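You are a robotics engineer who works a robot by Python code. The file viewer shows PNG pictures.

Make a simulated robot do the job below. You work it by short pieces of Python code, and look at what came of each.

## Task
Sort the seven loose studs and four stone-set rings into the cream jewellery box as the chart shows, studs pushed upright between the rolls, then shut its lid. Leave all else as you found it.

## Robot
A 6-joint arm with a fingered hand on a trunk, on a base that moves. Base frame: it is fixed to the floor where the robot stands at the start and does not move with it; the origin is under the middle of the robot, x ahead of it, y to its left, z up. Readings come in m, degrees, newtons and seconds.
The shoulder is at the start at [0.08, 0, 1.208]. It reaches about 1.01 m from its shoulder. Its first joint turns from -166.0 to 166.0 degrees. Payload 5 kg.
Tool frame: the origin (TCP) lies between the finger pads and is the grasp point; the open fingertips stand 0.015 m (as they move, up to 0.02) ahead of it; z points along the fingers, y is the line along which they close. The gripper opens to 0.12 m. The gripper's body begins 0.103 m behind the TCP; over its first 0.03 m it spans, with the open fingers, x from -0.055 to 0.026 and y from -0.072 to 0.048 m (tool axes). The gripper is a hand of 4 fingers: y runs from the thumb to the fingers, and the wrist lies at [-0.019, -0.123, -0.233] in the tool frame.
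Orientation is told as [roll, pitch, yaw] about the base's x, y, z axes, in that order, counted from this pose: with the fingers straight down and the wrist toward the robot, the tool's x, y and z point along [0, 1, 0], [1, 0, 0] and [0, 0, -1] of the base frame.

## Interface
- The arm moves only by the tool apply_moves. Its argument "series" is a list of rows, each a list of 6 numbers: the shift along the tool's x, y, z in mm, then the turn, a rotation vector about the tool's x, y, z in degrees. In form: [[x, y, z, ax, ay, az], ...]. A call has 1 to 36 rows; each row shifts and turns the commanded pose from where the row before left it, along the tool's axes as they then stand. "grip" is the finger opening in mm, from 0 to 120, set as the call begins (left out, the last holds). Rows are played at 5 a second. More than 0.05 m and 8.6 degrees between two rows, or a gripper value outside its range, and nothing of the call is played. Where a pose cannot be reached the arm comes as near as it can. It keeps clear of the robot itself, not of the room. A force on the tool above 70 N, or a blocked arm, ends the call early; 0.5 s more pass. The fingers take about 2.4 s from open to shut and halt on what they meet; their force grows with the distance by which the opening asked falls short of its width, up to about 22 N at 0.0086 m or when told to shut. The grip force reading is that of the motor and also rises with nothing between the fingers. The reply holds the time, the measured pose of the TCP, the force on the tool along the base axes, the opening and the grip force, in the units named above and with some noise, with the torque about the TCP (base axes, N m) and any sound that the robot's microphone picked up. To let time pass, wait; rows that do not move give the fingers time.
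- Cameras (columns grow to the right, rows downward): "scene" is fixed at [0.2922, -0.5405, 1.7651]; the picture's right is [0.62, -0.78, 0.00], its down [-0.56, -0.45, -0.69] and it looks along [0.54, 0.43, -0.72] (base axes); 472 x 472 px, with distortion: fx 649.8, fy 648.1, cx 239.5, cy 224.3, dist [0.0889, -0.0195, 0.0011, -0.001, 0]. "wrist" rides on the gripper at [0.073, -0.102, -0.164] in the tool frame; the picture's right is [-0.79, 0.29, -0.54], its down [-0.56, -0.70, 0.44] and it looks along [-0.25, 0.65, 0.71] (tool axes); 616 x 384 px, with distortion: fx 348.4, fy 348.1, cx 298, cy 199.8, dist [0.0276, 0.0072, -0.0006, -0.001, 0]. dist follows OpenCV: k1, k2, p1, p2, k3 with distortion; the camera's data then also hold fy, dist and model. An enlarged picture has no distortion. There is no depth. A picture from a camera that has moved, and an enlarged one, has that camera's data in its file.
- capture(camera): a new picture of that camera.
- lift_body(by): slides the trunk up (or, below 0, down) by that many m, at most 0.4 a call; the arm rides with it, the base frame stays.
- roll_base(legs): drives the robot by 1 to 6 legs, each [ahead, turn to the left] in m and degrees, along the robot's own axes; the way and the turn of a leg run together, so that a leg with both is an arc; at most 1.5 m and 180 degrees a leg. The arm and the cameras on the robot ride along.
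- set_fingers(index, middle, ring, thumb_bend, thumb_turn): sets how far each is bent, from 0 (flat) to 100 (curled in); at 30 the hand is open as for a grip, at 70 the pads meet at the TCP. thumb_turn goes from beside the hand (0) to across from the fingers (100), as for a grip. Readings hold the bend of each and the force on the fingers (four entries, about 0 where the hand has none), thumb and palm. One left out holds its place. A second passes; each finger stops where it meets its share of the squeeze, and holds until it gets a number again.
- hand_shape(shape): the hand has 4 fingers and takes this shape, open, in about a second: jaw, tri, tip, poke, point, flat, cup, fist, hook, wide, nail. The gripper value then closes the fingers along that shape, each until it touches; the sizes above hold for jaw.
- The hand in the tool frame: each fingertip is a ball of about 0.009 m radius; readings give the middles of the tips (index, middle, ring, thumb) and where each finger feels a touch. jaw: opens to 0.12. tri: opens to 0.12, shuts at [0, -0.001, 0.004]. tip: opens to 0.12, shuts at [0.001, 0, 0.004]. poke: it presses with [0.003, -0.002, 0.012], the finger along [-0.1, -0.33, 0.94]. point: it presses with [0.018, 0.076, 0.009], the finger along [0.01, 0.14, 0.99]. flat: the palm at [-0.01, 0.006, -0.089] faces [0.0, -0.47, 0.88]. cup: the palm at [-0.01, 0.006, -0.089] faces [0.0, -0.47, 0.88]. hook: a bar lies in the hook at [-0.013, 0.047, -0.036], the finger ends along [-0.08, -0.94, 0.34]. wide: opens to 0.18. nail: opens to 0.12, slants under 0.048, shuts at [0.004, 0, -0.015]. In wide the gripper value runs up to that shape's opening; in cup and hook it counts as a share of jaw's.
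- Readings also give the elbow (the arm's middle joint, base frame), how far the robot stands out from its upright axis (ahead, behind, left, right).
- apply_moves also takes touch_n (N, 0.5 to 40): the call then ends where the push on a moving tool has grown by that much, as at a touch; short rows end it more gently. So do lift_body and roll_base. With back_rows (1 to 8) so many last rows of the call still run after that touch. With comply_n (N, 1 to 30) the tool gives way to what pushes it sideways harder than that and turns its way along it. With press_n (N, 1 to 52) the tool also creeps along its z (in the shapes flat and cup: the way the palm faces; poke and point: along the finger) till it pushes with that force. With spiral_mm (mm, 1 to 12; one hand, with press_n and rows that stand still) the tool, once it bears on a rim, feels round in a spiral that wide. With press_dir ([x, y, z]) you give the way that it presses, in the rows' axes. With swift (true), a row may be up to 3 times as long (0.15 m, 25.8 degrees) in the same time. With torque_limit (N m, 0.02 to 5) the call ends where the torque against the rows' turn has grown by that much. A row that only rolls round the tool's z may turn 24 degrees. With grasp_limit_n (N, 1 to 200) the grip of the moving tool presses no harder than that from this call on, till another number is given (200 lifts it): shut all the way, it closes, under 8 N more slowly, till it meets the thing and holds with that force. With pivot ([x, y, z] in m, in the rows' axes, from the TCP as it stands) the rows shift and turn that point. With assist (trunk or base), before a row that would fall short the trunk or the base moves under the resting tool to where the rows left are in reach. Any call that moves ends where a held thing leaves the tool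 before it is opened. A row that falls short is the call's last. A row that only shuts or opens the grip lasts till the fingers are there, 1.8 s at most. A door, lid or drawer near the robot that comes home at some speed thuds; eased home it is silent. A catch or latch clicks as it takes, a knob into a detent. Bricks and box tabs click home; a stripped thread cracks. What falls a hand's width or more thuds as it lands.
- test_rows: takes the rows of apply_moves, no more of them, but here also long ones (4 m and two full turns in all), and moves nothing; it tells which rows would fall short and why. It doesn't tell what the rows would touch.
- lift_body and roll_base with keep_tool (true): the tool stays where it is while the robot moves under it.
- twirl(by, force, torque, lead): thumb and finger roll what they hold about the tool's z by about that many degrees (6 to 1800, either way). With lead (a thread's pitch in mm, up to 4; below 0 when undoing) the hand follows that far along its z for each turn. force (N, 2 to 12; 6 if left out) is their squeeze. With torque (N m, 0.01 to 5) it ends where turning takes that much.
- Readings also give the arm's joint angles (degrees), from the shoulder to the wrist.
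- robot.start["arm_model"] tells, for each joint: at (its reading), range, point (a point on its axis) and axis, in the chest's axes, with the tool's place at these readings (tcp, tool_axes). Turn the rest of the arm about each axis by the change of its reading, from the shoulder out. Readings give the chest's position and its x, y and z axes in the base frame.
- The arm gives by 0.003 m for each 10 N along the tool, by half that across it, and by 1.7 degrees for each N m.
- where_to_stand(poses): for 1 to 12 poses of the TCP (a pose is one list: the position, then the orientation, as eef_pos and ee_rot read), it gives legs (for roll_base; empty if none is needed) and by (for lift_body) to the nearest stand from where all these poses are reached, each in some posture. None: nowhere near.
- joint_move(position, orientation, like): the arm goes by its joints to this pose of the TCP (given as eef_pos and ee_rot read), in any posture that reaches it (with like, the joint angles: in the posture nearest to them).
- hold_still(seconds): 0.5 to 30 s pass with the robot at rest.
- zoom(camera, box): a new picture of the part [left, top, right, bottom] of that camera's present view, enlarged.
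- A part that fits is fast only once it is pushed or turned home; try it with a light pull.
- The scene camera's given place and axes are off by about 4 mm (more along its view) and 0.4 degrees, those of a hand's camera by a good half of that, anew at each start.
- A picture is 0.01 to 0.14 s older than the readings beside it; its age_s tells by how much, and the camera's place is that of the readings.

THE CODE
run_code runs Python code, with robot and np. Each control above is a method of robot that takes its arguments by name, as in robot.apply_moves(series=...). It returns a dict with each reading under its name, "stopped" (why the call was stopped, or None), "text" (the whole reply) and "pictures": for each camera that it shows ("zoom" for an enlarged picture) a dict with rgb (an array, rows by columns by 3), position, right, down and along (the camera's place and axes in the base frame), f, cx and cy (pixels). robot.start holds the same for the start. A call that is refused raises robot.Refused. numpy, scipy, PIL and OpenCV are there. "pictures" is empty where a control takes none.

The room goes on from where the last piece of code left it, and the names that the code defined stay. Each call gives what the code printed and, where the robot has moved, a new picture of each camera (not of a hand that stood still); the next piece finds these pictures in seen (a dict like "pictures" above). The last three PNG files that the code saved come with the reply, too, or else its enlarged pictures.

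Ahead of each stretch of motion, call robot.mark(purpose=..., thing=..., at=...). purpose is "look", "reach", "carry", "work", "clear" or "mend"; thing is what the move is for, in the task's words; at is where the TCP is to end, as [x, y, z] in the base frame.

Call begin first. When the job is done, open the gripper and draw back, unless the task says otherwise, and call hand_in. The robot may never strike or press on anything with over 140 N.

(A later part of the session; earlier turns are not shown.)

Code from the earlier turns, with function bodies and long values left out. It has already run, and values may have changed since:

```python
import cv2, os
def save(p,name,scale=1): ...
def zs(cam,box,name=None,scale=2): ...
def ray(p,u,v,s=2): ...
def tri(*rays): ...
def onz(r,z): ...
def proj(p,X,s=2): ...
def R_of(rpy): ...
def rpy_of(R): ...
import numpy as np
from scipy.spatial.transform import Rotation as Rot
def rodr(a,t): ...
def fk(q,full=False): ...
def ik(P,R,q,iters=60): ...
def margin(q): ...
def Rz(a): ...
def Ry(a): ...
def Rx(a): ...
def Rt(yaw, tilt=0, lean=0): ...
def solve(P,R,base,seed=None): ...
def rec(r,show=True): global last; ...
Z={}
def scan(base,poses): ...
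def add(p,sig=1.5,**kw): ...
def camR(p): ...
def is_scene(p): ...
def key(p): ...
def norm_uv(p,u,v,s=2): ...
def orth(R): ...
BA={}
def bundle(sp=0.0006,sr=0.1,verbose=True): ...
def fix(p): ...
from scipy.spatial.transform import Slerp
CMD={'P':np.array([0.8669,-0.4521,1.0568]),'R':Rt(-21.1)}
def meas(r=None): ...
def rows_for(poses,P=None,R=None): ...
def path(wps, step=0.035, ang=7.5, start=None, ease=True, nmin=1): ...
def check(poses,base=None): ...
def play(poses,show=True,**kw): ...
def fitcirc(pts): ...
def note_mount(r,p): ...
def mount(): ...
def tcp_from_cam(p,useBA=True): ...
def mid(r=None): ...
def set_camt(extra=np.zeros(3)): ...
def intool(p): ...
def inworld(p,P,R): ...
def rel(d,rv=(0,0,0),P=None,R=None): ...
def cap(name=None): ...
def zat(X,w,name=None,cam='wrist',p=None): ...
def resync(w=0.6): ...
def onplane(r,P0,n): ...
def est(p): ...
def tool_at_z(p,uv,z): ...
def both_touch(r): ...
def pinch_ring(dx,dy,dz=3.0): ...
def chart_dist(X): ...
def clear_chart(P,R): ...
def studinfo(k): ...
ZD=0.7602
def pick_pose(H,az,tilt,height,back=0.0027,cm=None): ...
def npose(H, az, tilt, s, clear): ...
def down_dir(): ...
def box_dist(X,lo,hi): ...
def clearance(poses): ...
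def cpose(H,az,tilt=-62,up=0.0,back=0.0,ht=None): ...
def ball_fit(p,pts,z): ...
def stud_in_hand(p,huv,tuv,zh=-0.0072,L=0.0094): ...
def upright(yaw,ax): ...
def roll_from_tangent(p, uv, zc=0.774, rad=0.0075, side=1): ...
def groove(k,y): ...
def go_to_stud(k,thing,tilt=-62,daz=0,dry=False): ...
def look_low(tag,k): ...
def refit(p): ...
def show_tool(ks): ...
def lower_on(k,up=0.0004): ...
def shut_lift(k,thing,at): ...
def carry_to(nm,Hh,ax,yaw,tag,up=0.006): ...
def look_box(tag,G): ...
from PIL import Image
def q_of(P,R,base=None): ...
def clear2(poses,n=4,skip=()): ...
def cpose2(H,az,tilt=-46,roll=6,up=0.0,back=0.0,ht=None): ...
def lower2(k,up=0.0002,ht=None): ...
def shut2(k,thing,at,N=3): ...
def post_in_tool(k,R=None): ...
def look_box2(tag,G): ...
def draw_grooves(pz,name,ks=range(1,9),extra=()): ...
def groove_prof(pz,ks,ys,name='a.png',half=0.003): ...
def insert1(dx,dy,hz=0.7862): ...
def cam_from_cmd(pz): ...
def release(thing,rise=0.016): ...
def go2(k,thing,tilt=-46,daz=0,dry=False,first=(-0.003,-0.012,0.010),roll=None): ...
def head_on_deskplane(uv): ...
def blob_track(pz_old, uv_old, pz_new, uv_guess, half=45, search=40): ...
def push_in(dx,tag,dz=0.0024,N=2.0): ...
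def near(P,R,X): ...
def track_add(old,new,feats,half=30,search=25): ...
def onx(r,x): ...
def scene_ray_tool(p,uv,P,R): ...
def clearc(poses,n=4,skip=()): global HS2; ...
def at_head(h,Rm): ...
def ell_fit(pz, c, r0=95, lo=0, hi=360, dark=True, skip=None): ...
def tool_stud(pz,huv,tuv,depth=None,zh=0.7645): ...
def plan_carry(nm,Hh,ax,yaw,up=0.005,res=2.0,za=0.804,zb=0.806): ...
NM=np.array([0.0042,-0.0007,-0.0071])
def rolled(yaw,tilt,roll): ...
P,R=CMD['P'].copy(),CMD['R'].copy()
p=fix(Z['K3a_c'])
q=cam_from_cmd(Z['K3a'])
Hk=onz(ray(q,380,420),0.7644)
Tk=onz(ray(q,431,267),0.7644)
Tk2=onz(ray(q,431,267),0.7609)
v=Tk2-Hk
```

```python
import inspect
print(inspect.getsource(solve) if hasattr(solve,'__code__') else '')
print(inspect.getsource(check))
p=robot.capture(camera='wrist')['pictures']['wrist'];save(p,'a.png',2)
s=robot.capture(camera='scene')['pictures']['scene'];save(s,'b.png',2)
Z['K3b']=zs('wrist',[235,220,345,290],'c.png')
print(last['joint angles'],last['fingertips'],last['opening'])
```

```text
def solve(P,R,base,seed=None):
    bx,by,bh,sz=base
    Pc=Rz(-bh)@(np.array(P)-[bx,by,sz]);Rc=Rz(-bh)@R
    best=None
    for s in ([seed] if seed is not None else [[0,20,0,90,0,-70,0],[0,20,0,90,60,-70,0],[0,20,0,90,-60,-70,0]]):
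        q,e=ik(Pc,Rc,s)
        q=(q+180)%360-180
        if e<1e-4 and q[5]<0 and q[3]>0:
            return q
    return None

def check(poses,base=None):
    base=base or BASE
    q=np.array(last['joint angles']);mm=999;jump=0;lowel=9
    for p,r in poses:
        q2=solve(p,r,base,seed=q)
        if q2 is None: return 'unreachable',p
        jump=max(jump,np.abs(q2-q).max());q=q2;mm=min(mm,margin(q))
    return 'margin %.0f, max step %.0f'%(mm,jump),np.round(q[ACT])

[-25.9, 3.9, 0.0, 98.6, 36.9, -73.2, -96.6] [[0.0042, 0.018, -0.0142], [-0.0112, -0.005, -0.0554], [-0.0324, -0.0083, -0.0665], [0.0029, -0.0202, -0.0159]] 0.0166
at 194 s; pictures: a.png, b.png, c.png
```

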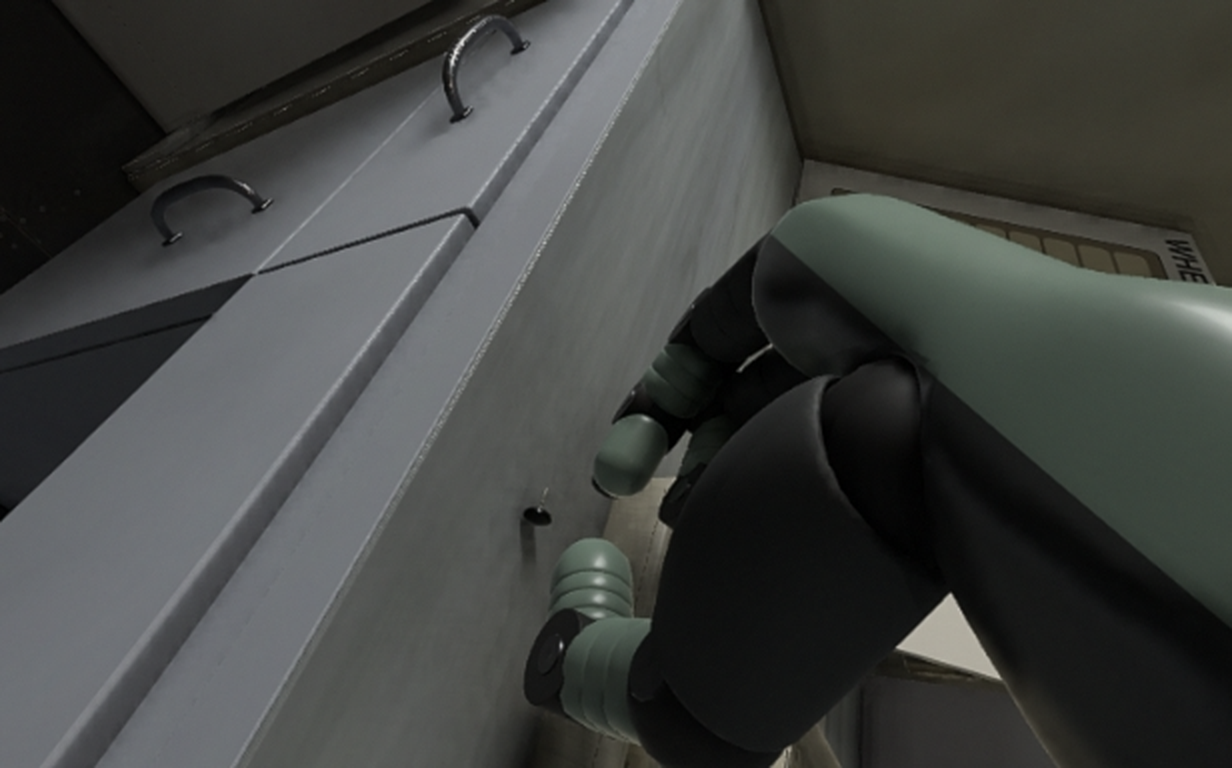

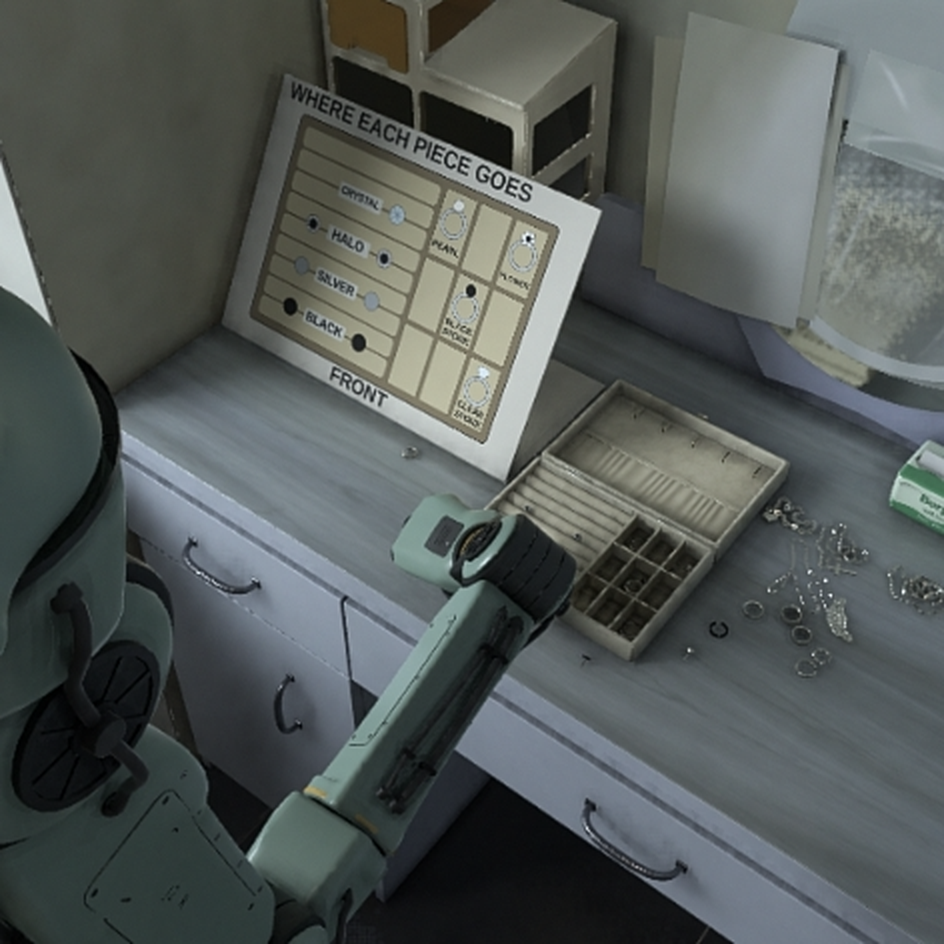

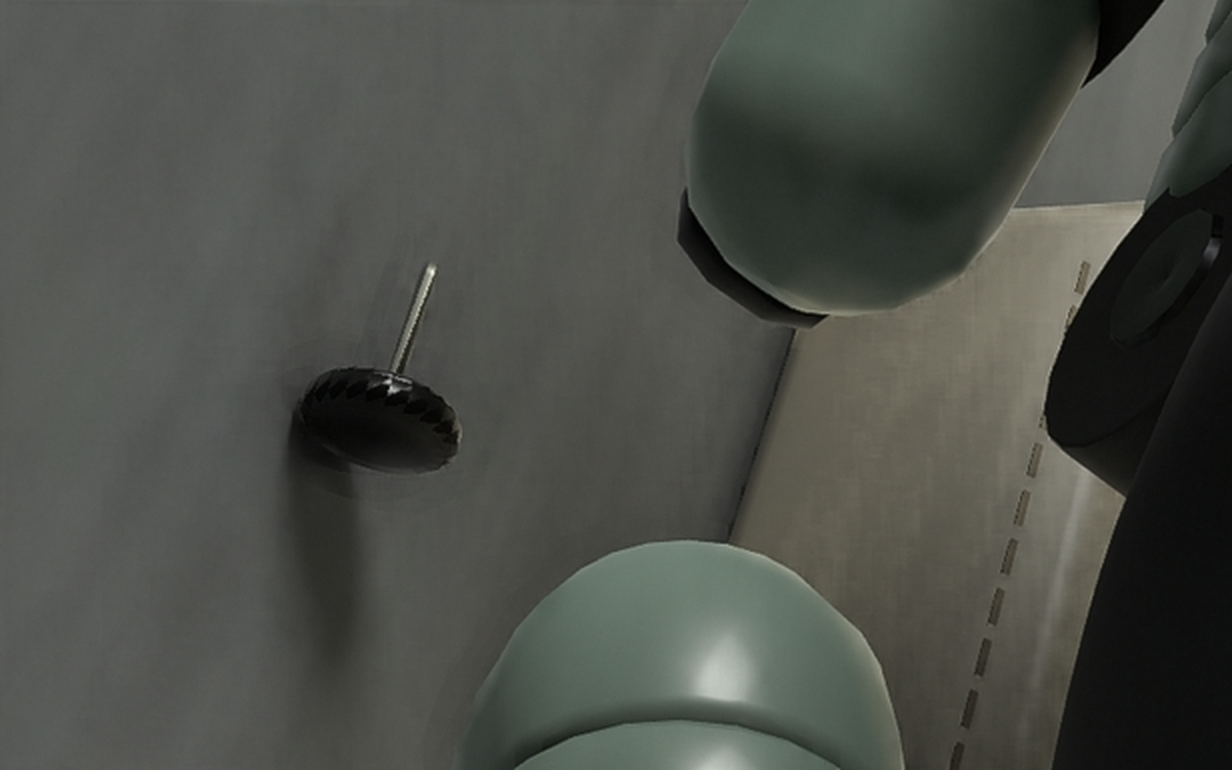

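```python
Hw,T,az,dip,dep=tool_stud(Z['K3b'],(380,420),(431,267),zh=0.7644)
print(Hw,T,az,dip,dep)
q=cam_from_cmd(Z['K3b']);T2=onz(ray(q,431,267),0.7644);print('tip on z',T2,np.linalg.norm(T2-Hw),np.degrees(np.arctan2(*(T2-Hw)[[1,0]])))
print(NM)
az=95
h=np.array([np.cos(np.radians(az)),np.sin(np.radians(az)),0])
mid=Hw+0.0042*h
for tilt in (0,-3,-6,-10):
  for roll in (0,2):
    R=rolled(az,tilt,roll);P=np.array([mid[0],mid[1],ZD+0.0008])-R@NM
    print(tilt,roll,P,q_of(P,R),clear2([(P,R)],6))
# placing
for roll in (0,-10,-15,-20):
    R=rolled(90,-3,roll);Gm=np.array([groove(1,-0.095),-0.095,0.7795]);P=Gm-R@NM
    print('place',roll,q_of(P,R),clear2([(P,R)],6))
```

```text
[ 0.9066 -0.0444  0.7644] [ 0.9058 -0.0349  0.7643] 94.54241086934448 0.6468164279601458 0.1980854212832308
tip on z [ 0.9057 -0.035   0.7644] 0.009405575772038863 95.33258477183432
[ 0.0042 -0.0007 -0.0071]
0 0 [ 0.9103 -0.0392  0.7539] ([-26.0, 21.0, 75.0, 37.0, -95.0, -86.0], 20) [('ib/desk', -0.6), ('rpip/front', -0.5), ('rpip/left', -0.5), ('tb/desk', 1.0), ('ib-idip/desk', 2.0), ('tb-tip/desk', 3.0)]
0 2 [ 0.9103 -0.0389  0.7539] ([-25.0, 21.0, 74.0, 39.0, -95.0, -87.0], 20) [('ib/desk', -0.0), ('tb/desk', 0.4), ('rpip/front', 0.5), ('rpip/left', 0.6), ('tb-tip/desk', 2.2), ('ib-idip/desk', 2.7)]
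-3 0 [ 0.9107 -0.0391  0.7541] ([-26.0, 20.0, 78.0, 37.0, -94.0, -87.0], 21) [('ib/desk', -0.6), ('tb/desk', 1.0), ('rpip/front', 1.8), ('rpip/left', 1.8), ('ib-idip/desk', 1.9), ('tb-tip/desk', 3.1)]
-3 2 [ 0.9107 -0.0389  0.7542] ([-25.0, 20.0, 77.0, 39.0, -93.0, -88.0], 22) [('ib/desk', -0.0), ('tb/desk', 0.4), ('tb-tip/desk', 2.3), ('ib-idip/desk', 2.7), ('rpip/front', 2.8), ('rpip/left', 2.9)]
-6 0 [ 0.911  -0.0391  0.7544] ([-26.0, 18.0, 81.0, 37.0, -92.0, -88.0], 23) [('ib/desk', -0.7), ('tb/desk', 1.0), ('ib-idip/desk', 1.9), ('tb-tip/desk', 3.1), ('rpip/front', 4.3), ('rpip/left', 4.3)]
-6 2 [ 0.911  -0.0389  0.7544] ([-25.0, 18.0, 80.0, 39.0, -92.0, -89.0], 23) [('ib/desk', -0.1), ('tb/desk', 0.4), ('tb-tip/desk', 2.3), ('ib-idip/desk', 2.6), ('rpip/front', 5.3), ('rpip/left', 5.4)]
-10 0 [ 0.9115 -0.0391  0.7547] ([-26.0, 15.0, 84.0, 37.0, -90.0, -90.0], 25) [('ib/desk', -0.8), ('tb/desk', 1.0), ('ib-idip/desk', 1.8), ('tb-tip/desk', 3.1), ('idip/desk', 6.9), ('tip/desk', 7.3)]
-10 2 [ 0.9115 -0.0388  0.7548] ([-25.0, 15.0, 83.0, 39.0, -89.0, -91.0], 26) [('ib/desk', -0.2), ('tb/desk', 0.4), ('tb-tip/desk', 2.2), ('ib-idip/desk', 2.5), ('tip/desk', 6.0), ('idip/desk', 8.0)]
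place 0 ([-20.0, 27.0, 69.0, 37.0, -93.0, -89.0], 22) [('ib/rolls', -2.4), ('tb/rolls', -0.8), ('tb-tip/cells', -0.4), ('ib-idip/rolls', 0.1), ('tb-tip/rolls', 1.3), ('tip/cells', 2.4)]
place -10 ([-24.0, 27.0, 72.0, 27.0, -94.0, -85.0], 21) [('ib/rolls', -5.4), ('ib-idip/rolls', -3.8), ('idip/rolls', -0.6), ('tb/rolls', 1.9), ('idip-ipip/rolls', 4.0), ('tb-tip/cells', 4.2)]
place -15 ([-26.0, 28.0, 72.0, 22.0, -95.0, -83.0], 20) [('ib/rolls', -7.0), ('ib-idip/rolls', -5.9), ('idip/rolls', -3.6), ('idip-ipip/rolls', 0.2), ('tb/rolls', 3.1), ('idip-ipip/front', 5.8)]
place -20 ([-29.0, 28.0, 72.0, 17.0, -95.0, -82.0], 20) [('ib/rolls', -8.6), ('ib-idip/rolls', -8.0), ('idip/rolls', -6.8), ('idip-ipip/rolls', -3.7), ('mpip/rolls', 2.4), ('ipip/rolls', 2.5)]
at 194 s; pictures: none, as the robot has not moved
```

```python
THING='black stud'
R=rolled(95,-8,1.5);Pg=np.array([mid[0],mid[1],ZD+0.0008])-R@NM
P0,R0=CMD['P'].copy(),CMD['R'].copy();sl=Slerp([0,1],Rot.from_matrix([R0,R]))
n0=P0+R0@NM;n1=Pg+R@NM
def pose_n(n,f): 
    r=sl(f).as_matrix();return (np.array(n)-r@NM,r)
pp=[pose_n(n0+(n1-n0)*[a,a,0]+[0,0,z-n0[2]],f) for a,z,f in ((0.18,0.778,0.2),(0.55,0.7765,0.52),(0.88,0.7735,0.83),(1,0.7695,1),(1,0.7665,1))]
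print(check(pp),clear2(pp,4),np.round(rows_for(pp),1))
robot.mark(purpose='reach',thing=THING,at=[round(float(v),4) for v in Pg])
r=play(pp,grip=17);cap()
Z['K3c']=zs('wrist',[255,230,345,290],'a.png')
Z['K3c_2']=zs('wrist',[130,110,440,384],'b.png')
print(proj(cam_from_cmd(Z['K3c']),Hw),proj(cam_from_cmd(Z['K3c']),T))
```

```text
('margin 23, max step 7', array([-25.,  17.,  83.,  39., -91., -89.])) [('ib/desk', 5.2), ('tb/desk', 6.1), ('ib-idip/desk', 7.9), ('tb-tip/desk', 8.0)] [[ 1.7  0.9 -0.  -0.5  4.4 -0.9]
 [ 3.7  1.9  0.8 -0.7  7.  -1.5]
 [ 3.8  1.7  2.6 -0.7  6.8 -1.4]
 [ 2.   0.6  4.  -0.4  3.7 -0.8]
 [ 0.4 -0.1  3.   0.   0.   0. ]]
t 195.0 rows 5 stop None pos [0.9136, -0.0391, 0.7589] err mm [ 2.4 -0.2 -1.2] deg [ 0.23 -0.38 -0.11] F [0.1, 0.3, 0.2] open 0.0166 ff [0.1, 0.0, 0.0, 0.0, 0.1, 0.1] chest z 1.3523
  tips [0.0042, 0.018, -0.0142] [0.0029, -0.0202, -0.0159] {"joints allow a turn about the tool's z of": [200.0, -70.0], 'stops so far': 1}
[480.1893 536.5776] [541.3756 361.1367]
at 195 s; pictures: scene, wrist, a.png, b.png
```

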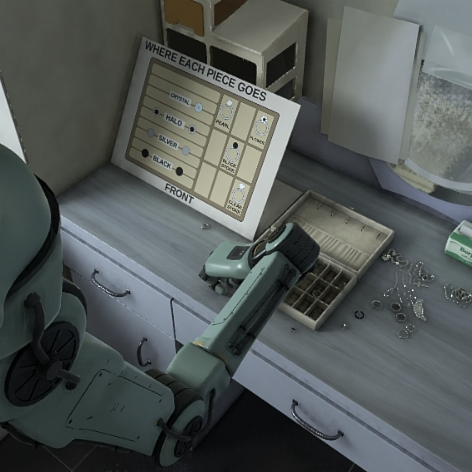

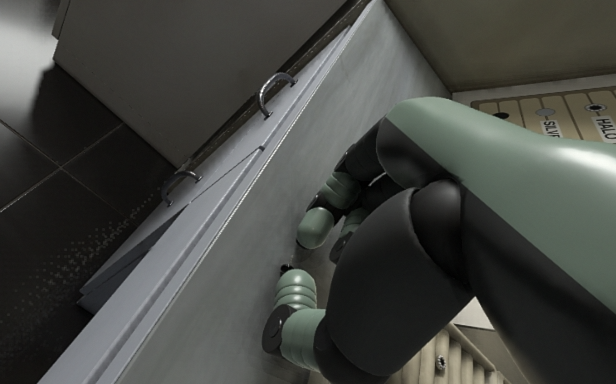

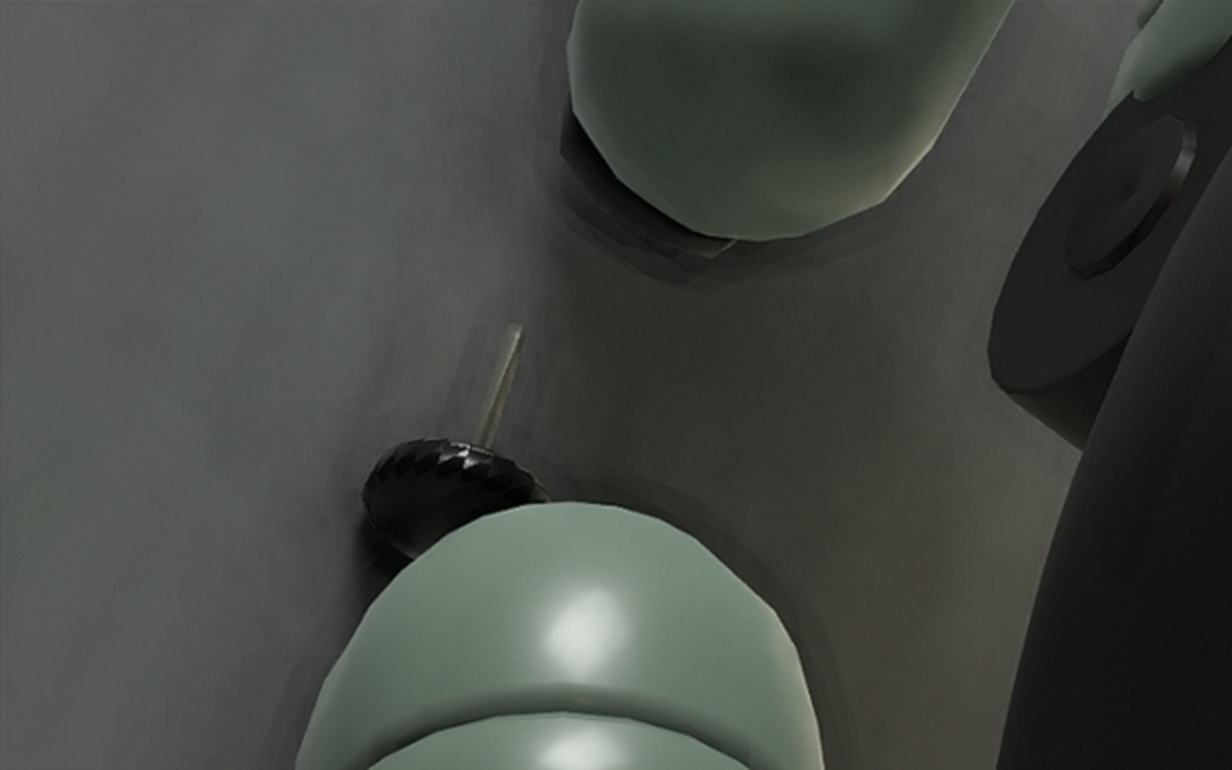

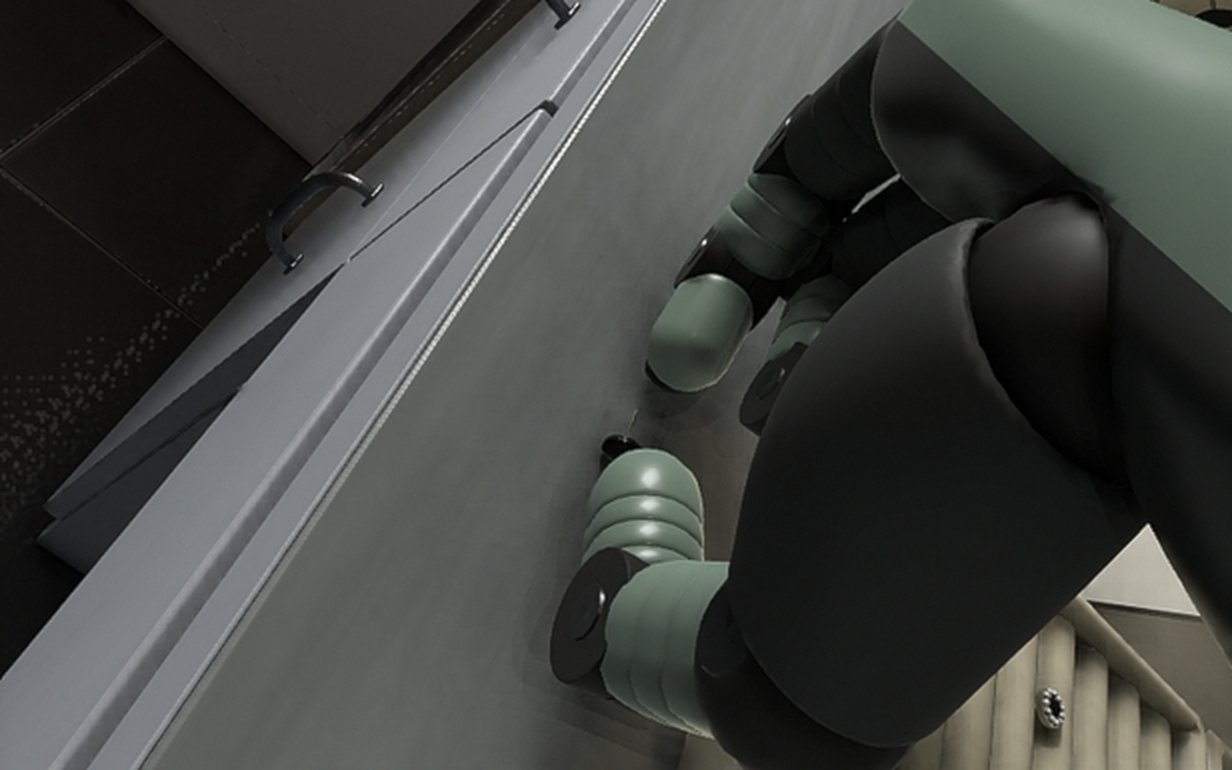

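```python
print(CMD['P']);resync(0.6);print(CMD['P'],rpy_of(CMD['R']))
q=cam_from_cmd(Z['K3c'])
H2=onz(ray(q,455,497),0.7644);T2=onz(ray(q,518,327),0.7644);print(H2,T2,np.linalg.norm(T2-H2),np.degrees(np.arctan2(*(T2-H2)[[1,0]])))
print('tool',CMD['R'].T@(H2-CMD['P']),CMD['R'].T@(T2-CMD['P']))
print('NM world',CMD['P']+CMD['R']@NM)
for dz in (-0.001,0.001):
    print(dz,onz(ray(q,455,497),0.7644+dz))
pc=robot.capture(camera='wrist')['pictures']['wrist'];print(tcp_from_cam(pc)[0],meas()[0])
Z['K3c_3']=zs('wrist',[280,330,420,384],'b.png')
for f in ('S3L','S3R','H5L','H5R','FLtop_in','BLtop_in'): print(f,proj(q,BA['X'][f]), proj(cam_from_cmd(Z['K3c_2']),BA['X'][f]))
```

```text
[ 0.9112 -0.0389  0.7601]
[ 0.9127 -0.039   0.7596] [-8.2033 -1.6238 94.9061]
[ 0.9058 -0.0443  0.7644] [ 0.9052 -0.035   0.7644] 0.00924894500647345 94.00486625731328
tool [ 0.0066 -0.0045 -0.0059] [ 0.0065  0.0048 -0.0057]
NM world [ 0.9077 -0.0404  0.766 ]
-0.001 [ 0.9064 -0.0435  0.7634]
0.001 [ 0.9053 -0.045   0.7654]
[ 0.9139 -0.0392  0.7596] [ 0.9136 -0.0391  0.7589]
S3L [2052.3217 1344.9684] [973.0299 634.3579]
S3R [1889.8241 2828.3257] [937.3154 960.377 ]
H5L [2401.9588 1701.5227] [1049.8748  712.723 ]
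H5R [2342.6187 3143.8329] [1036.8327 1029.7206]
FLtop_in [1620.8391  304.9302] [878.1967 405.7734]
BLtop_in [3087.8608 1788.2607] [1200.6255  731.7867]
at 195 s; pictures: b.png
```

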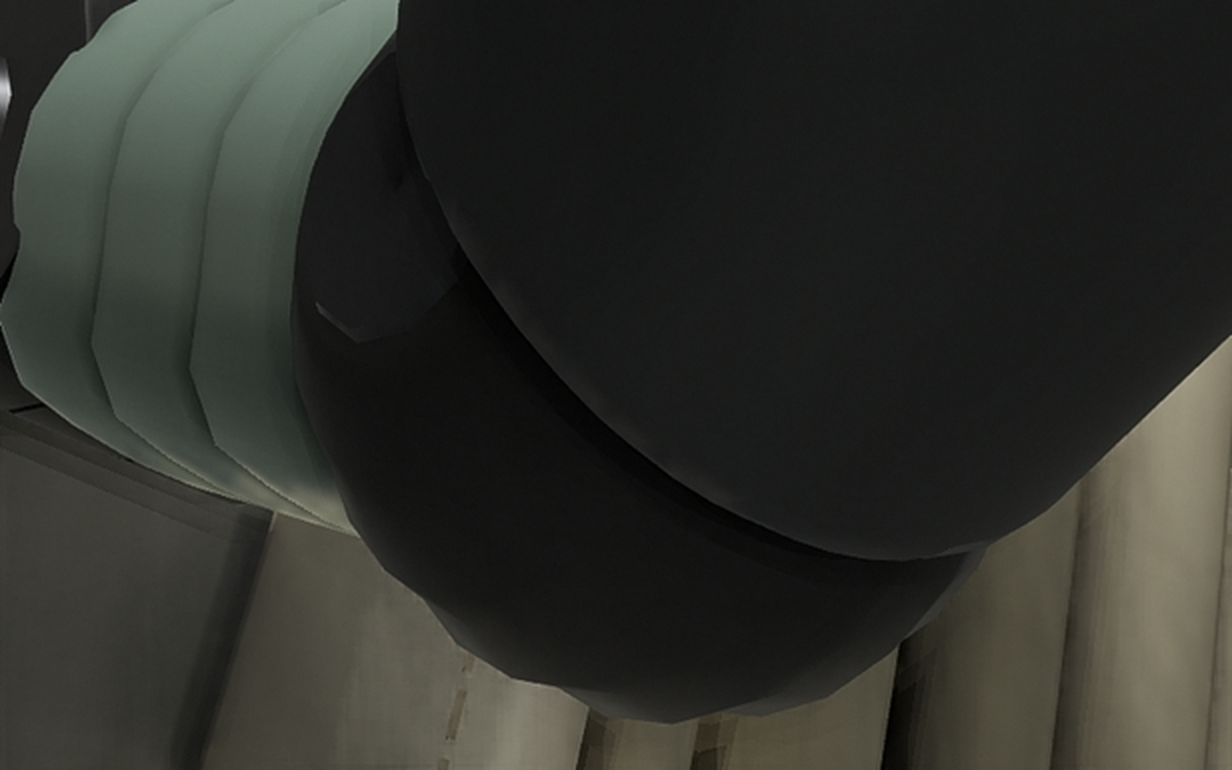

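```python
Pc,Rc=CMD['P'].copy(),CMD['R'].copy()
Ht=np.array([0.0047,-0.0049,-0.0098])   # where the head is to lie in the tool
tg=H2-Rc@Ht;print(tg-Pc,(tg+Rc@NM))
r=play([(Pc+(tg-Pc)*[a,a,f],Rc) for a,f in ((0.75,0.45),(1,0.85),(1,1),(1,1))],grip=14);cap()
Z['K3d']=zs('wrist',[255,230,345,290],'a.png')
print('aim',proj(intool(Z['K3d']),Ht),proj(intool(Z['K3d']),Ht+[0,0.0094,0]))
```

```text
[-0.0013  0.0004 -0.0041] [ 0.9063 -0.0399  0.7619]
t 195.9 rows 4 stop None pos [0.9107, -0.0402, 0.755] err mm [-0.7 -1.6 -0.5] deg [ 0.09 -0.19 -0.01] F [1.1, 0.0, 2.1] open 0.0136 ff [2.0, 0.0, 0.1, 0.0, 0.2, 0.1] chest z 1.3524
  tips [0.0036, 0.0159, -0.0147] [0.0024, -0.0176, -0.0164] {'touch': [[0.0093, 0.0111, -0.0059], None, None, [0.0105, -0.0108, -0.0066]], "joints allow a turn about the tool's z of": [210.0, -70.0], 'stops so far': 1}
aim [534.1594 500.7693] [598.0517 322.2042]
at 196 s; pictures: scene, wrist, a.png
```

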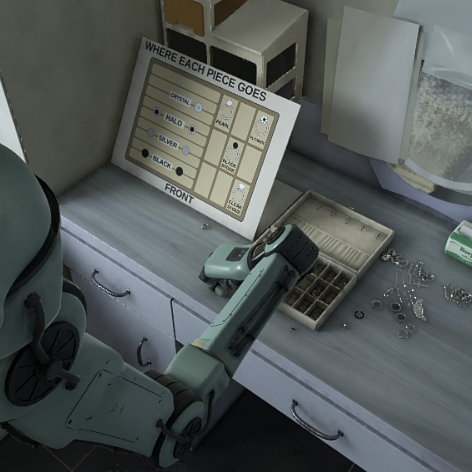

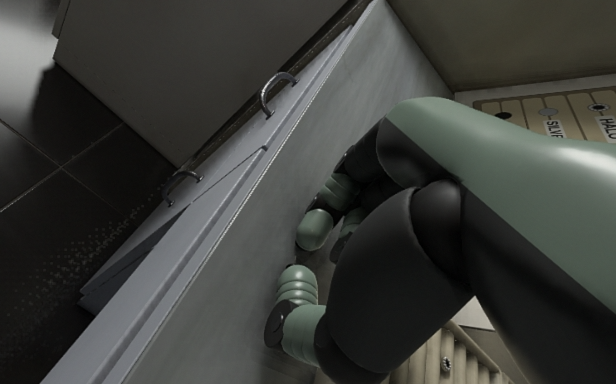

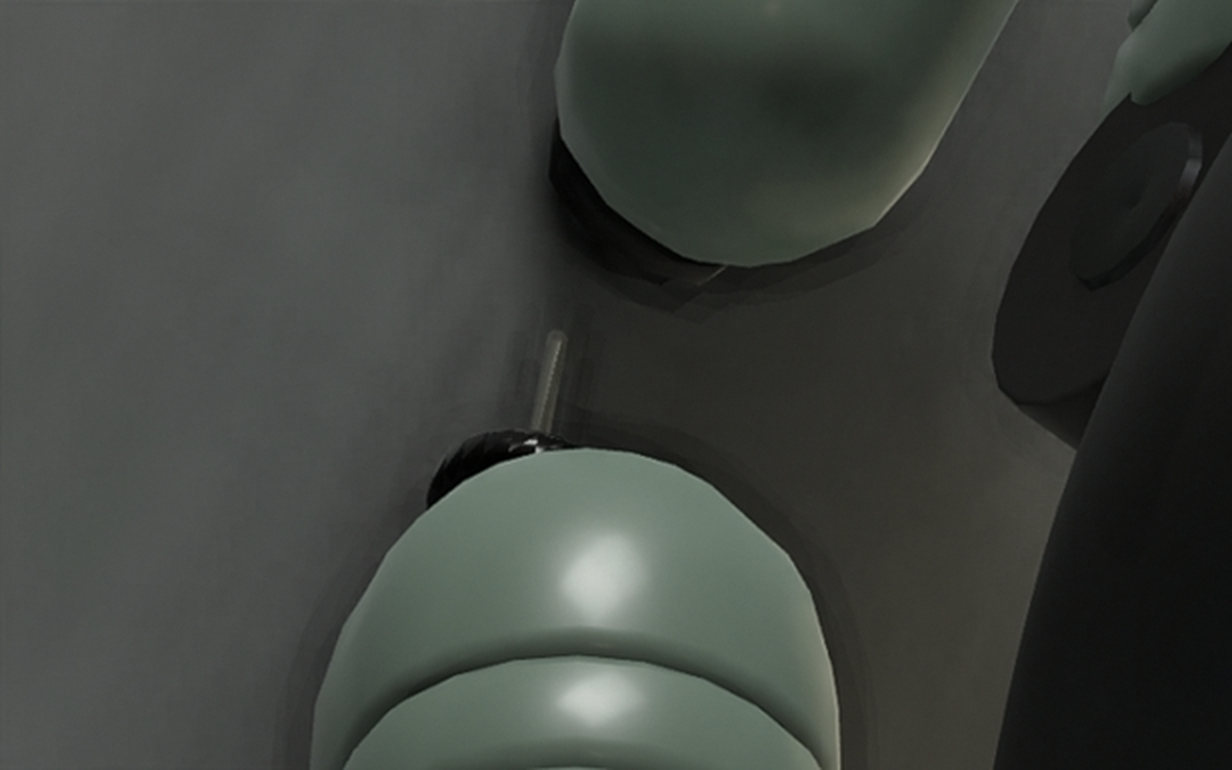

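```python
def bright(pz,name,g=0.55,marks=(),s=2):
    im=cv2.resize(np.ascontiguousarray(pz['rgb']),None,fx=s,fy=s,interpolation=cv2.INTER_CUBIC)
    im=np.clip(255*(im/255.)**g,0,255).astype(np.uint8)
    for m in marks:
        cv2.circle(im,tuple(int(round(v)) for v in m),2,(255,0,0),-1)
    Image.fromarray(im).save(name)
def stud_marks(p,H,d,rad=0.00415,th=0.001):
    d=np.array(d)/np.linalg.norm(d);u=np.cross(d,[0.3,0.2,1]);u/=np.linalg.norm(u);v=np.cross(d,u)
    m=[proj(p,H+s*th*d+rad*(np.cos(a)*u+np.sin(a)*v)) for a in np.linspace(0,2*np.pi,40) for s in (-1,1)]
    return m+[proj(p,H+t*d) for t in np.linspace(0.001,0.0094,8)]
Z['K3e']=zs('wrist',[275,245,325,280])
bright(Z['K3e'],'a.png')
pt=intool(Z['K3d'])
# desk plane in the tool from the touches
n_=CMD['R'].T@np.array([0,0,1.]);c=np.array([0.0093,0.0111,-0.0059]);c2=np.array([0.0105,-0.0108,-0.0066]);print(n_,(c2-c)@n_)
def ondesk(p,uv,hh):
    o,d=ray(p,*uv);t=((c-o)@n_+hh)/(d@n_);return o+d*t
Hh_=ondesk(pt,(520,490),0.0042)
for hh in (0.0005,0.002,0.0042):
    Tt=ondesk(pt,(556,335),hh);print(hh,Hh_,Tt,np.linalg.norm(Tt-Hh_),np.degrees(np.arctan2((Tt-Hh_)[0],(Tt-Hh_)[1])))
bright(Z['K3d'],'b.png',marks=stud_marks(pt,Hh_,ondesk(pt,(556,335),0.0042)-Hh_))
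bright(Z['K3c'],'c.png',marks=stud_marks(q,H2,T2-H2))
```

```text
[-0.1426  0.0283 -0.9894] -9.917304856060852e-05
0.0005 [ 0.0056 -0.005  -0.0101] [ 0.0047  0.0054 -0.0059] 0.011205785728595114 -4.936522432876584
0.002 [ 0.0056 -0.005  -0.0101] [ 0.0054  0.0042 -0.0076] 0.009588005298034325 -1.177200212510027
0.0042 [ 0.0056 -0.005  -0.0101] [ 0.0064  0.0026 -0.01  ] 0.007663289935289661 6.324120034107748
at 196 s; pictures: a.png, b.png, c.png
```

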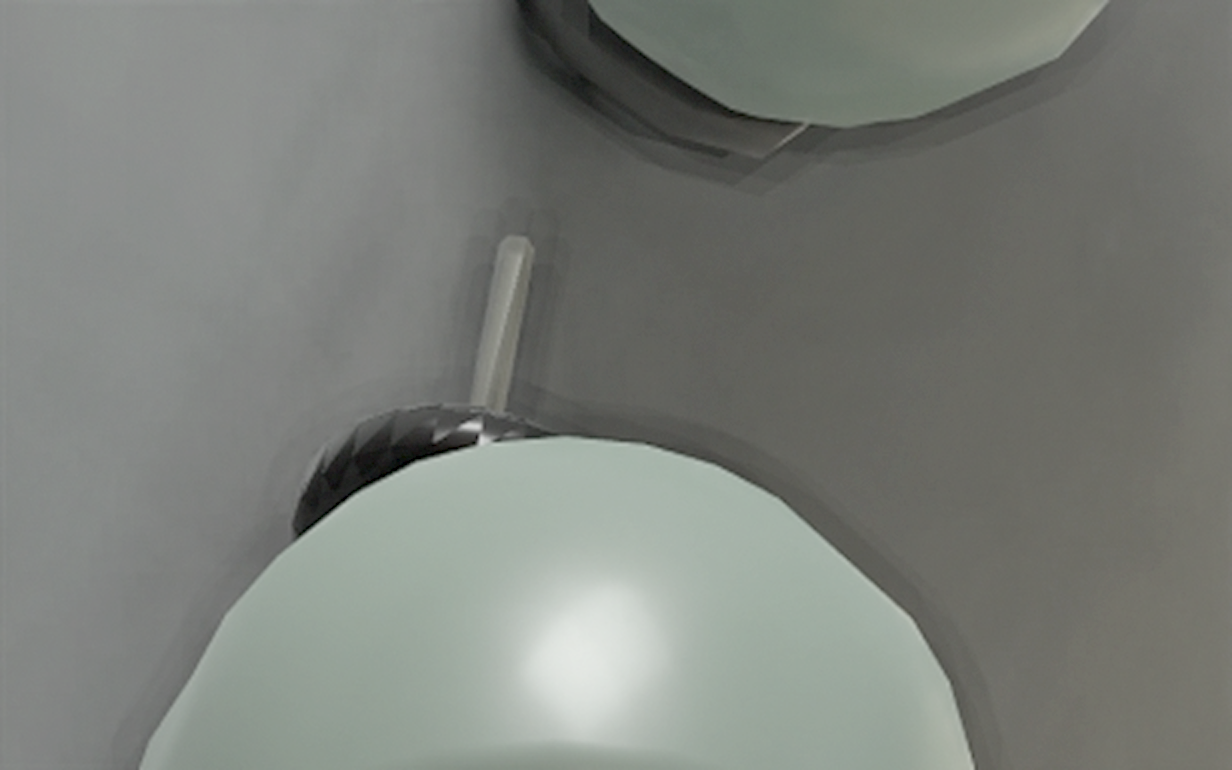

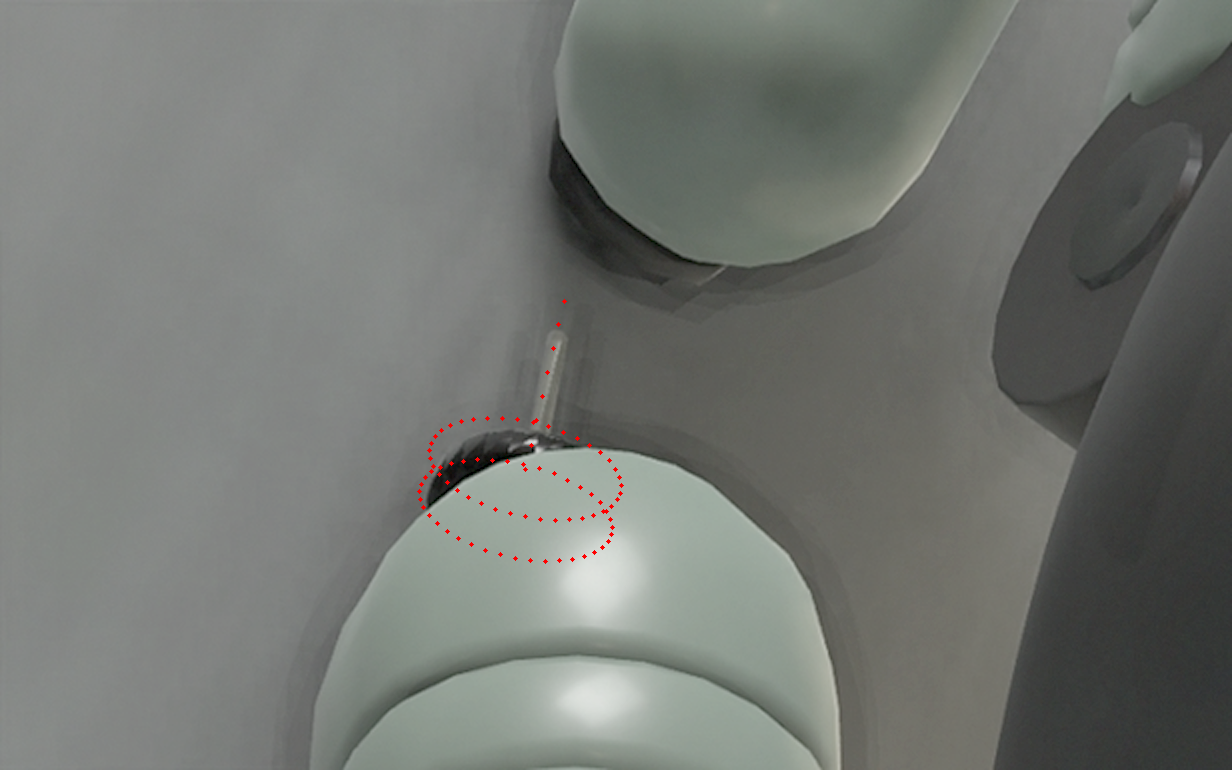

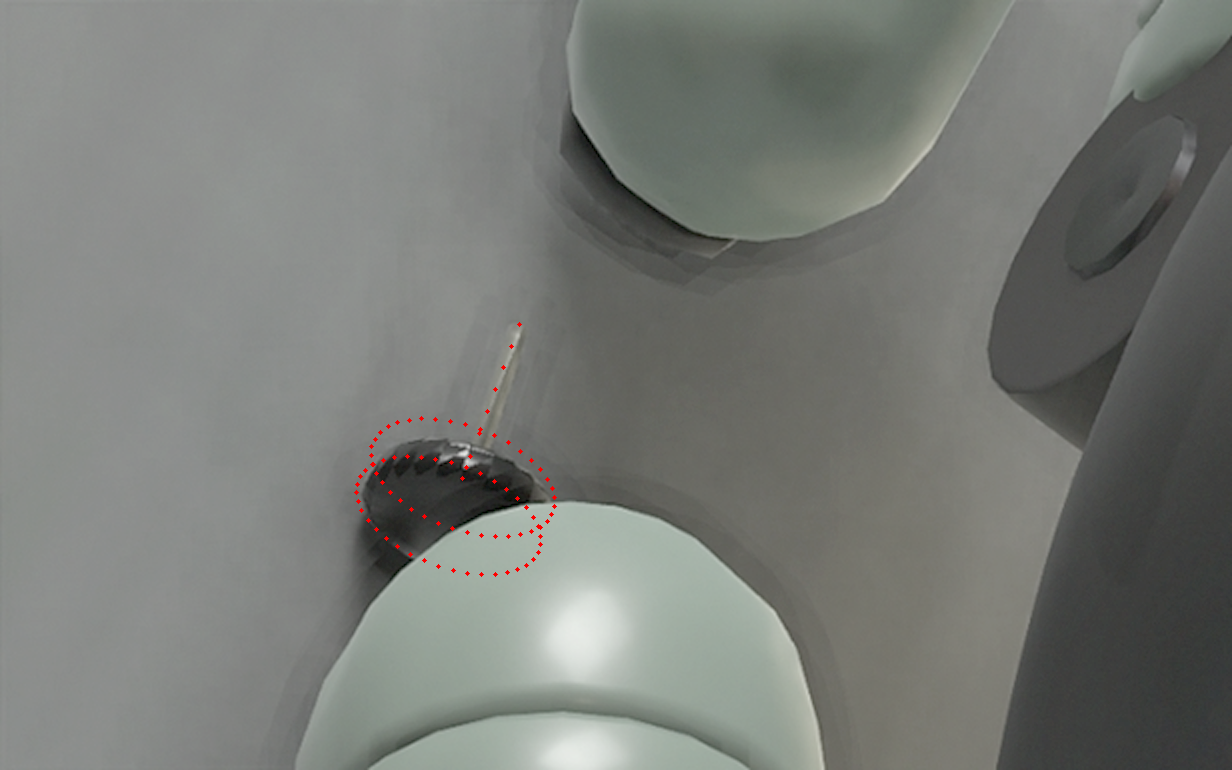

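```python
pe=intool(Z['K3e'])
Tt=ondesk(pe,(516,243),0.0005);print('tip on desk',Tt)
from scipy.optimize import least_squares
edge=[(293,520),(300,490),(318,460),(345,432),(385,412),(430,403),(475,405),(520,418),(550,432),(297,537)]
postpt=[(488,405),(502,325)]
def hull_dist(p,H,d,pts,rad=0.00415,th=0.0005):
    d=d/np.linalg.norm(d);u=np.cross(d,[0.3,0.2,1]);u/=np.linalg.norm(u);v=np.cross(d,u)
    m=np.array([proj(p,H+s*th*d+rad*(np.cos(a)*u+np.sin(a)*v)) for a in np.linspace(0,2*np.pi,90) for s in (-1,1)],np.float32)
    hl=cv2.convexHull(m);return [cv2.pointPolygonTest(hl,(float(a),float(b)),True) for a,b in pts]
e1=np.cross([0,1,0],n_);e1/=np.linalg.norm(e1);e2=np.cross(n_,e1);print(e1,e2)
for dipd,rad,th in ((0,0.004,0.0004),(10,0.004,0.0004),(22,0.004,0.0004),(22,0.00415,0.0004)):
    def mod(x):
        H=c+e1*x[0]*1e-3+e2*x[1]*1e-3+n_*0.0041;a=np.radians(x[2]);dp=np.radians(dipd)
        return H,(e2*np.cos(a)+e1*np.sin(a))*np.cos(dp)-n_*np.sin(dp)
    def f(x):
        H,d=mod(x);a,b=proj(pe,H),proj(pe,H+x[3]*1e-3*d);nn=np.array([-(b-a)[1],(b-a)[0]]);nn/=np.linalg.norm(nn)
        return np.r_[hull_dist(pe,H,d,edge,rad,th),b-(516,240),[(np.array(w)-a)@nn for w in postpt]]
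    x0=[(Hh_-c)@e1*1e3,(Hh_-c)@e2*1e3,0,9.4]
    s=least_squares(f,x0,diff_step=1e-2,x_scale=[1,1,5,1]);H,d=mod(s.x);print(dipd,np.round(s.x,1),round(np.sqrt(np.mean(s.fun**2)),1),H,H+s.x[3]*1e-3*d)
```

```text
tip on desk [ 0.0047  0.0054 -0.0059]
[-0.9898  0.      0.1427] [0.004  0.9996 0.028 ]
0 [  3.4 -15.9  -7.3   7.6] 9.2 [ 0.0053 -0.0047 -0.0099] [ 0.0063  0.0028 -0.0099]
10 [  3.5 -16.4  -0.7   9.4] 3.1 [ 0.0052 -0.0052 -0.0099] [ 0.0056  0.0041 -0.0081]
22 [  3.6 -17.    9.2  13.8] 1.9 [ 0.0051 -0.0058 -0.0099] [ 0.0039  0.0067 -0.0042]
22 [  3.7 -17.1   8.4  13.8] 2.1 [ 0.005  -0.0059 -0.0099] [ 0.0039  0.0067 -0.0042]
at 196 s; pictures: none, as the robot has not moved
```

```python
resync(0.5)
Pc,Rc=CMD['P'].copy(),CMD['R'].copy()
r=play([(Pc+[0,0,dz],Rc) for dz in (0.0007,0.001,0.001,0.001,0.001,0.001)],grip=0,grasp_limit_n=3.5);cap()
Z['K3f']=zs('wrist',[255,230,345,290]);bright(Z['K3f'],'a.png',0.7)
Z['K3f_s']=zat(np.array([0.906,-0.04,0.765]),40,'b.png',cam='scene')
```

```text
t 197.6 rows 6 stop None pos [0.9113, -0.0389, 0.7559] err mm [-0.5  0.1 -0.3] deg [ 0.02 -0.13 -0.  ] F [0.3, -1.2, 2.6] open 0.0014 ff [3.4, 0.0, 0.1, 0.1, 3.2, 0.0] chest z 1.3523
  tips [0.0055, 0.0081, -0.0147] [0.0035, -0.0108, -0.0167] {'mean force': [-0.34, -0.36, 3.46], 'touch': [[0.0047, 0.0011, -0.0081], None, None, [0.0037, -0.0045, -0.0073]], "joints allow a turn about the tool's z of": [210.0, -70.0], 'stops so far': 1}
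at 198 s; pictures: scene, wrist, a.png, b.png
```

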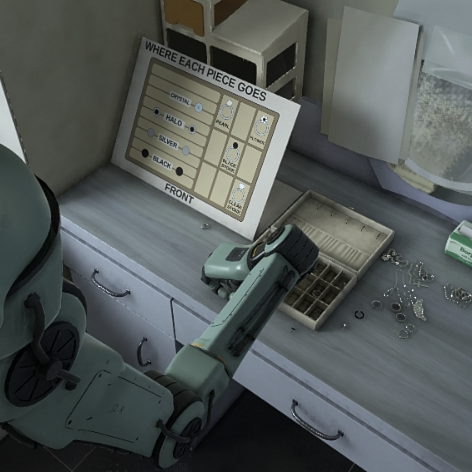

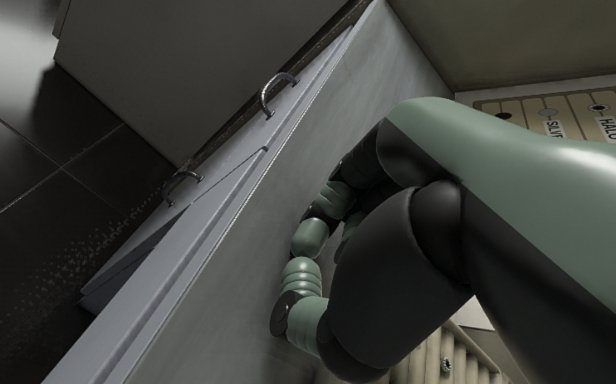

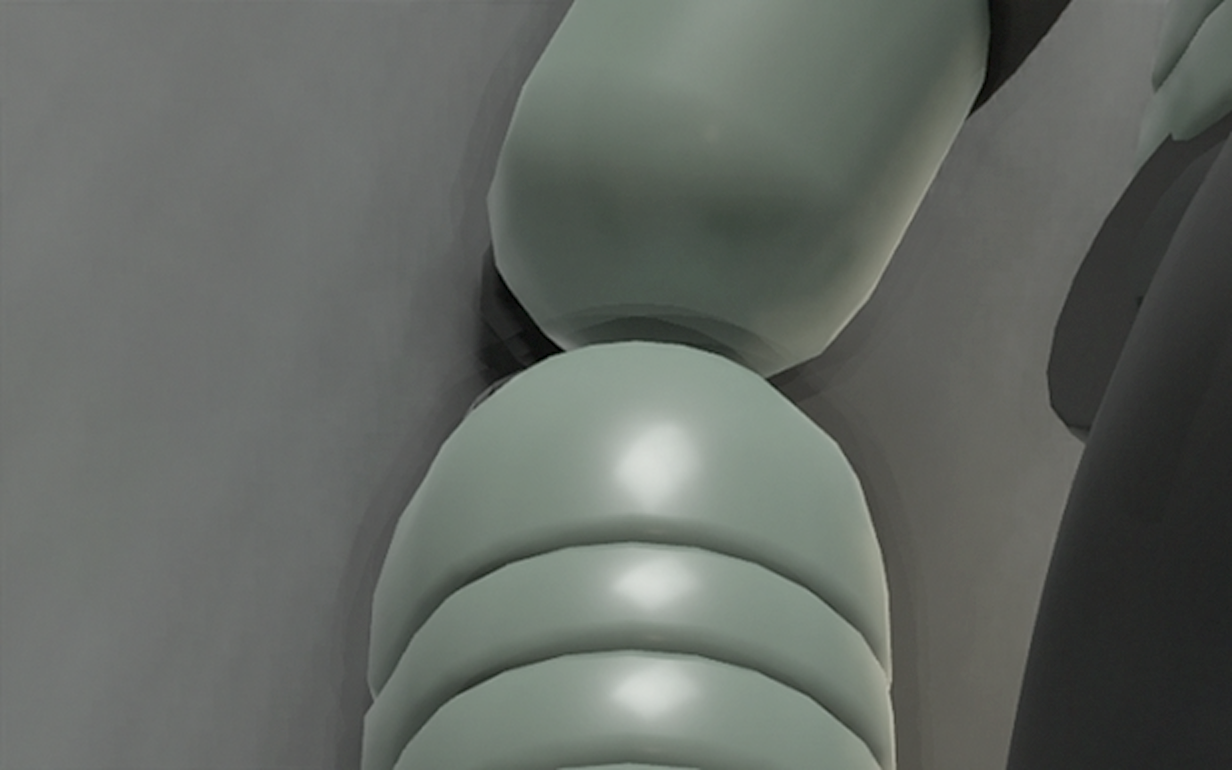

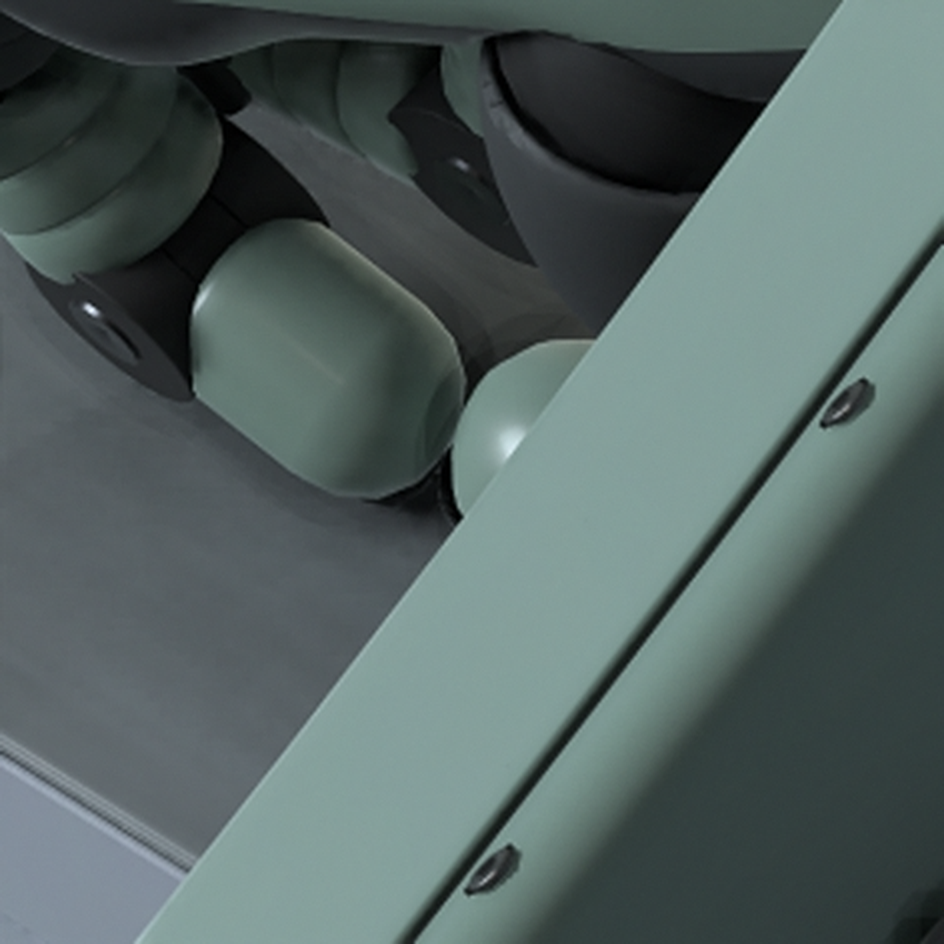

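```python
G=np.array([groove(1,-0.094),-0.094,0.7805])
robot.mark(purpose='carry',thing=THING,at=[0.971,-0.096,0.775])
Pc,Rc=CMD['P'].copy(),CMD['R'].copy()
r=play([(Pc+[0,0,dz],Rc) for dz in (0.0008,0.002,0.004,0.007,0.009)]);cap()
Z['K3g']=zs('wrist',[255,230,345,290]);bright(Z['K3g'],'a.png',0.6)
Z['K3g_s']=zat(np.array([0.906,-0.04,0.768]),40,'b.png',cam='scene')
```

```text
t 199.2 rows 5 stop stopped in row 5: the held thing left the tool; the commanded pose is now the measured one pos [0.9106, -0.0377, 0.7646] err mm [-1.2  1.3 -0.6] deg [ 0.02 -0.13 -0.  ] F [-1.0, 0.3, -0.3] open 0.0 ff [0.0, 0.1, 0.0, 0.0, 0.1, 0.0] chest z 1.3523
  tips [0.0063, 0.0071, -0.0149] [0.0032, -0.0095, -0.016] {"joints allow a turn about the tool's z of": [200.0, -60.0], 'stops so far': 1, 'stopped in row 5': 'the held thing left the tool; the commanded pose is now the measured one'}
at 199 s; pictures: scene, wrist, a.png, b.png
```

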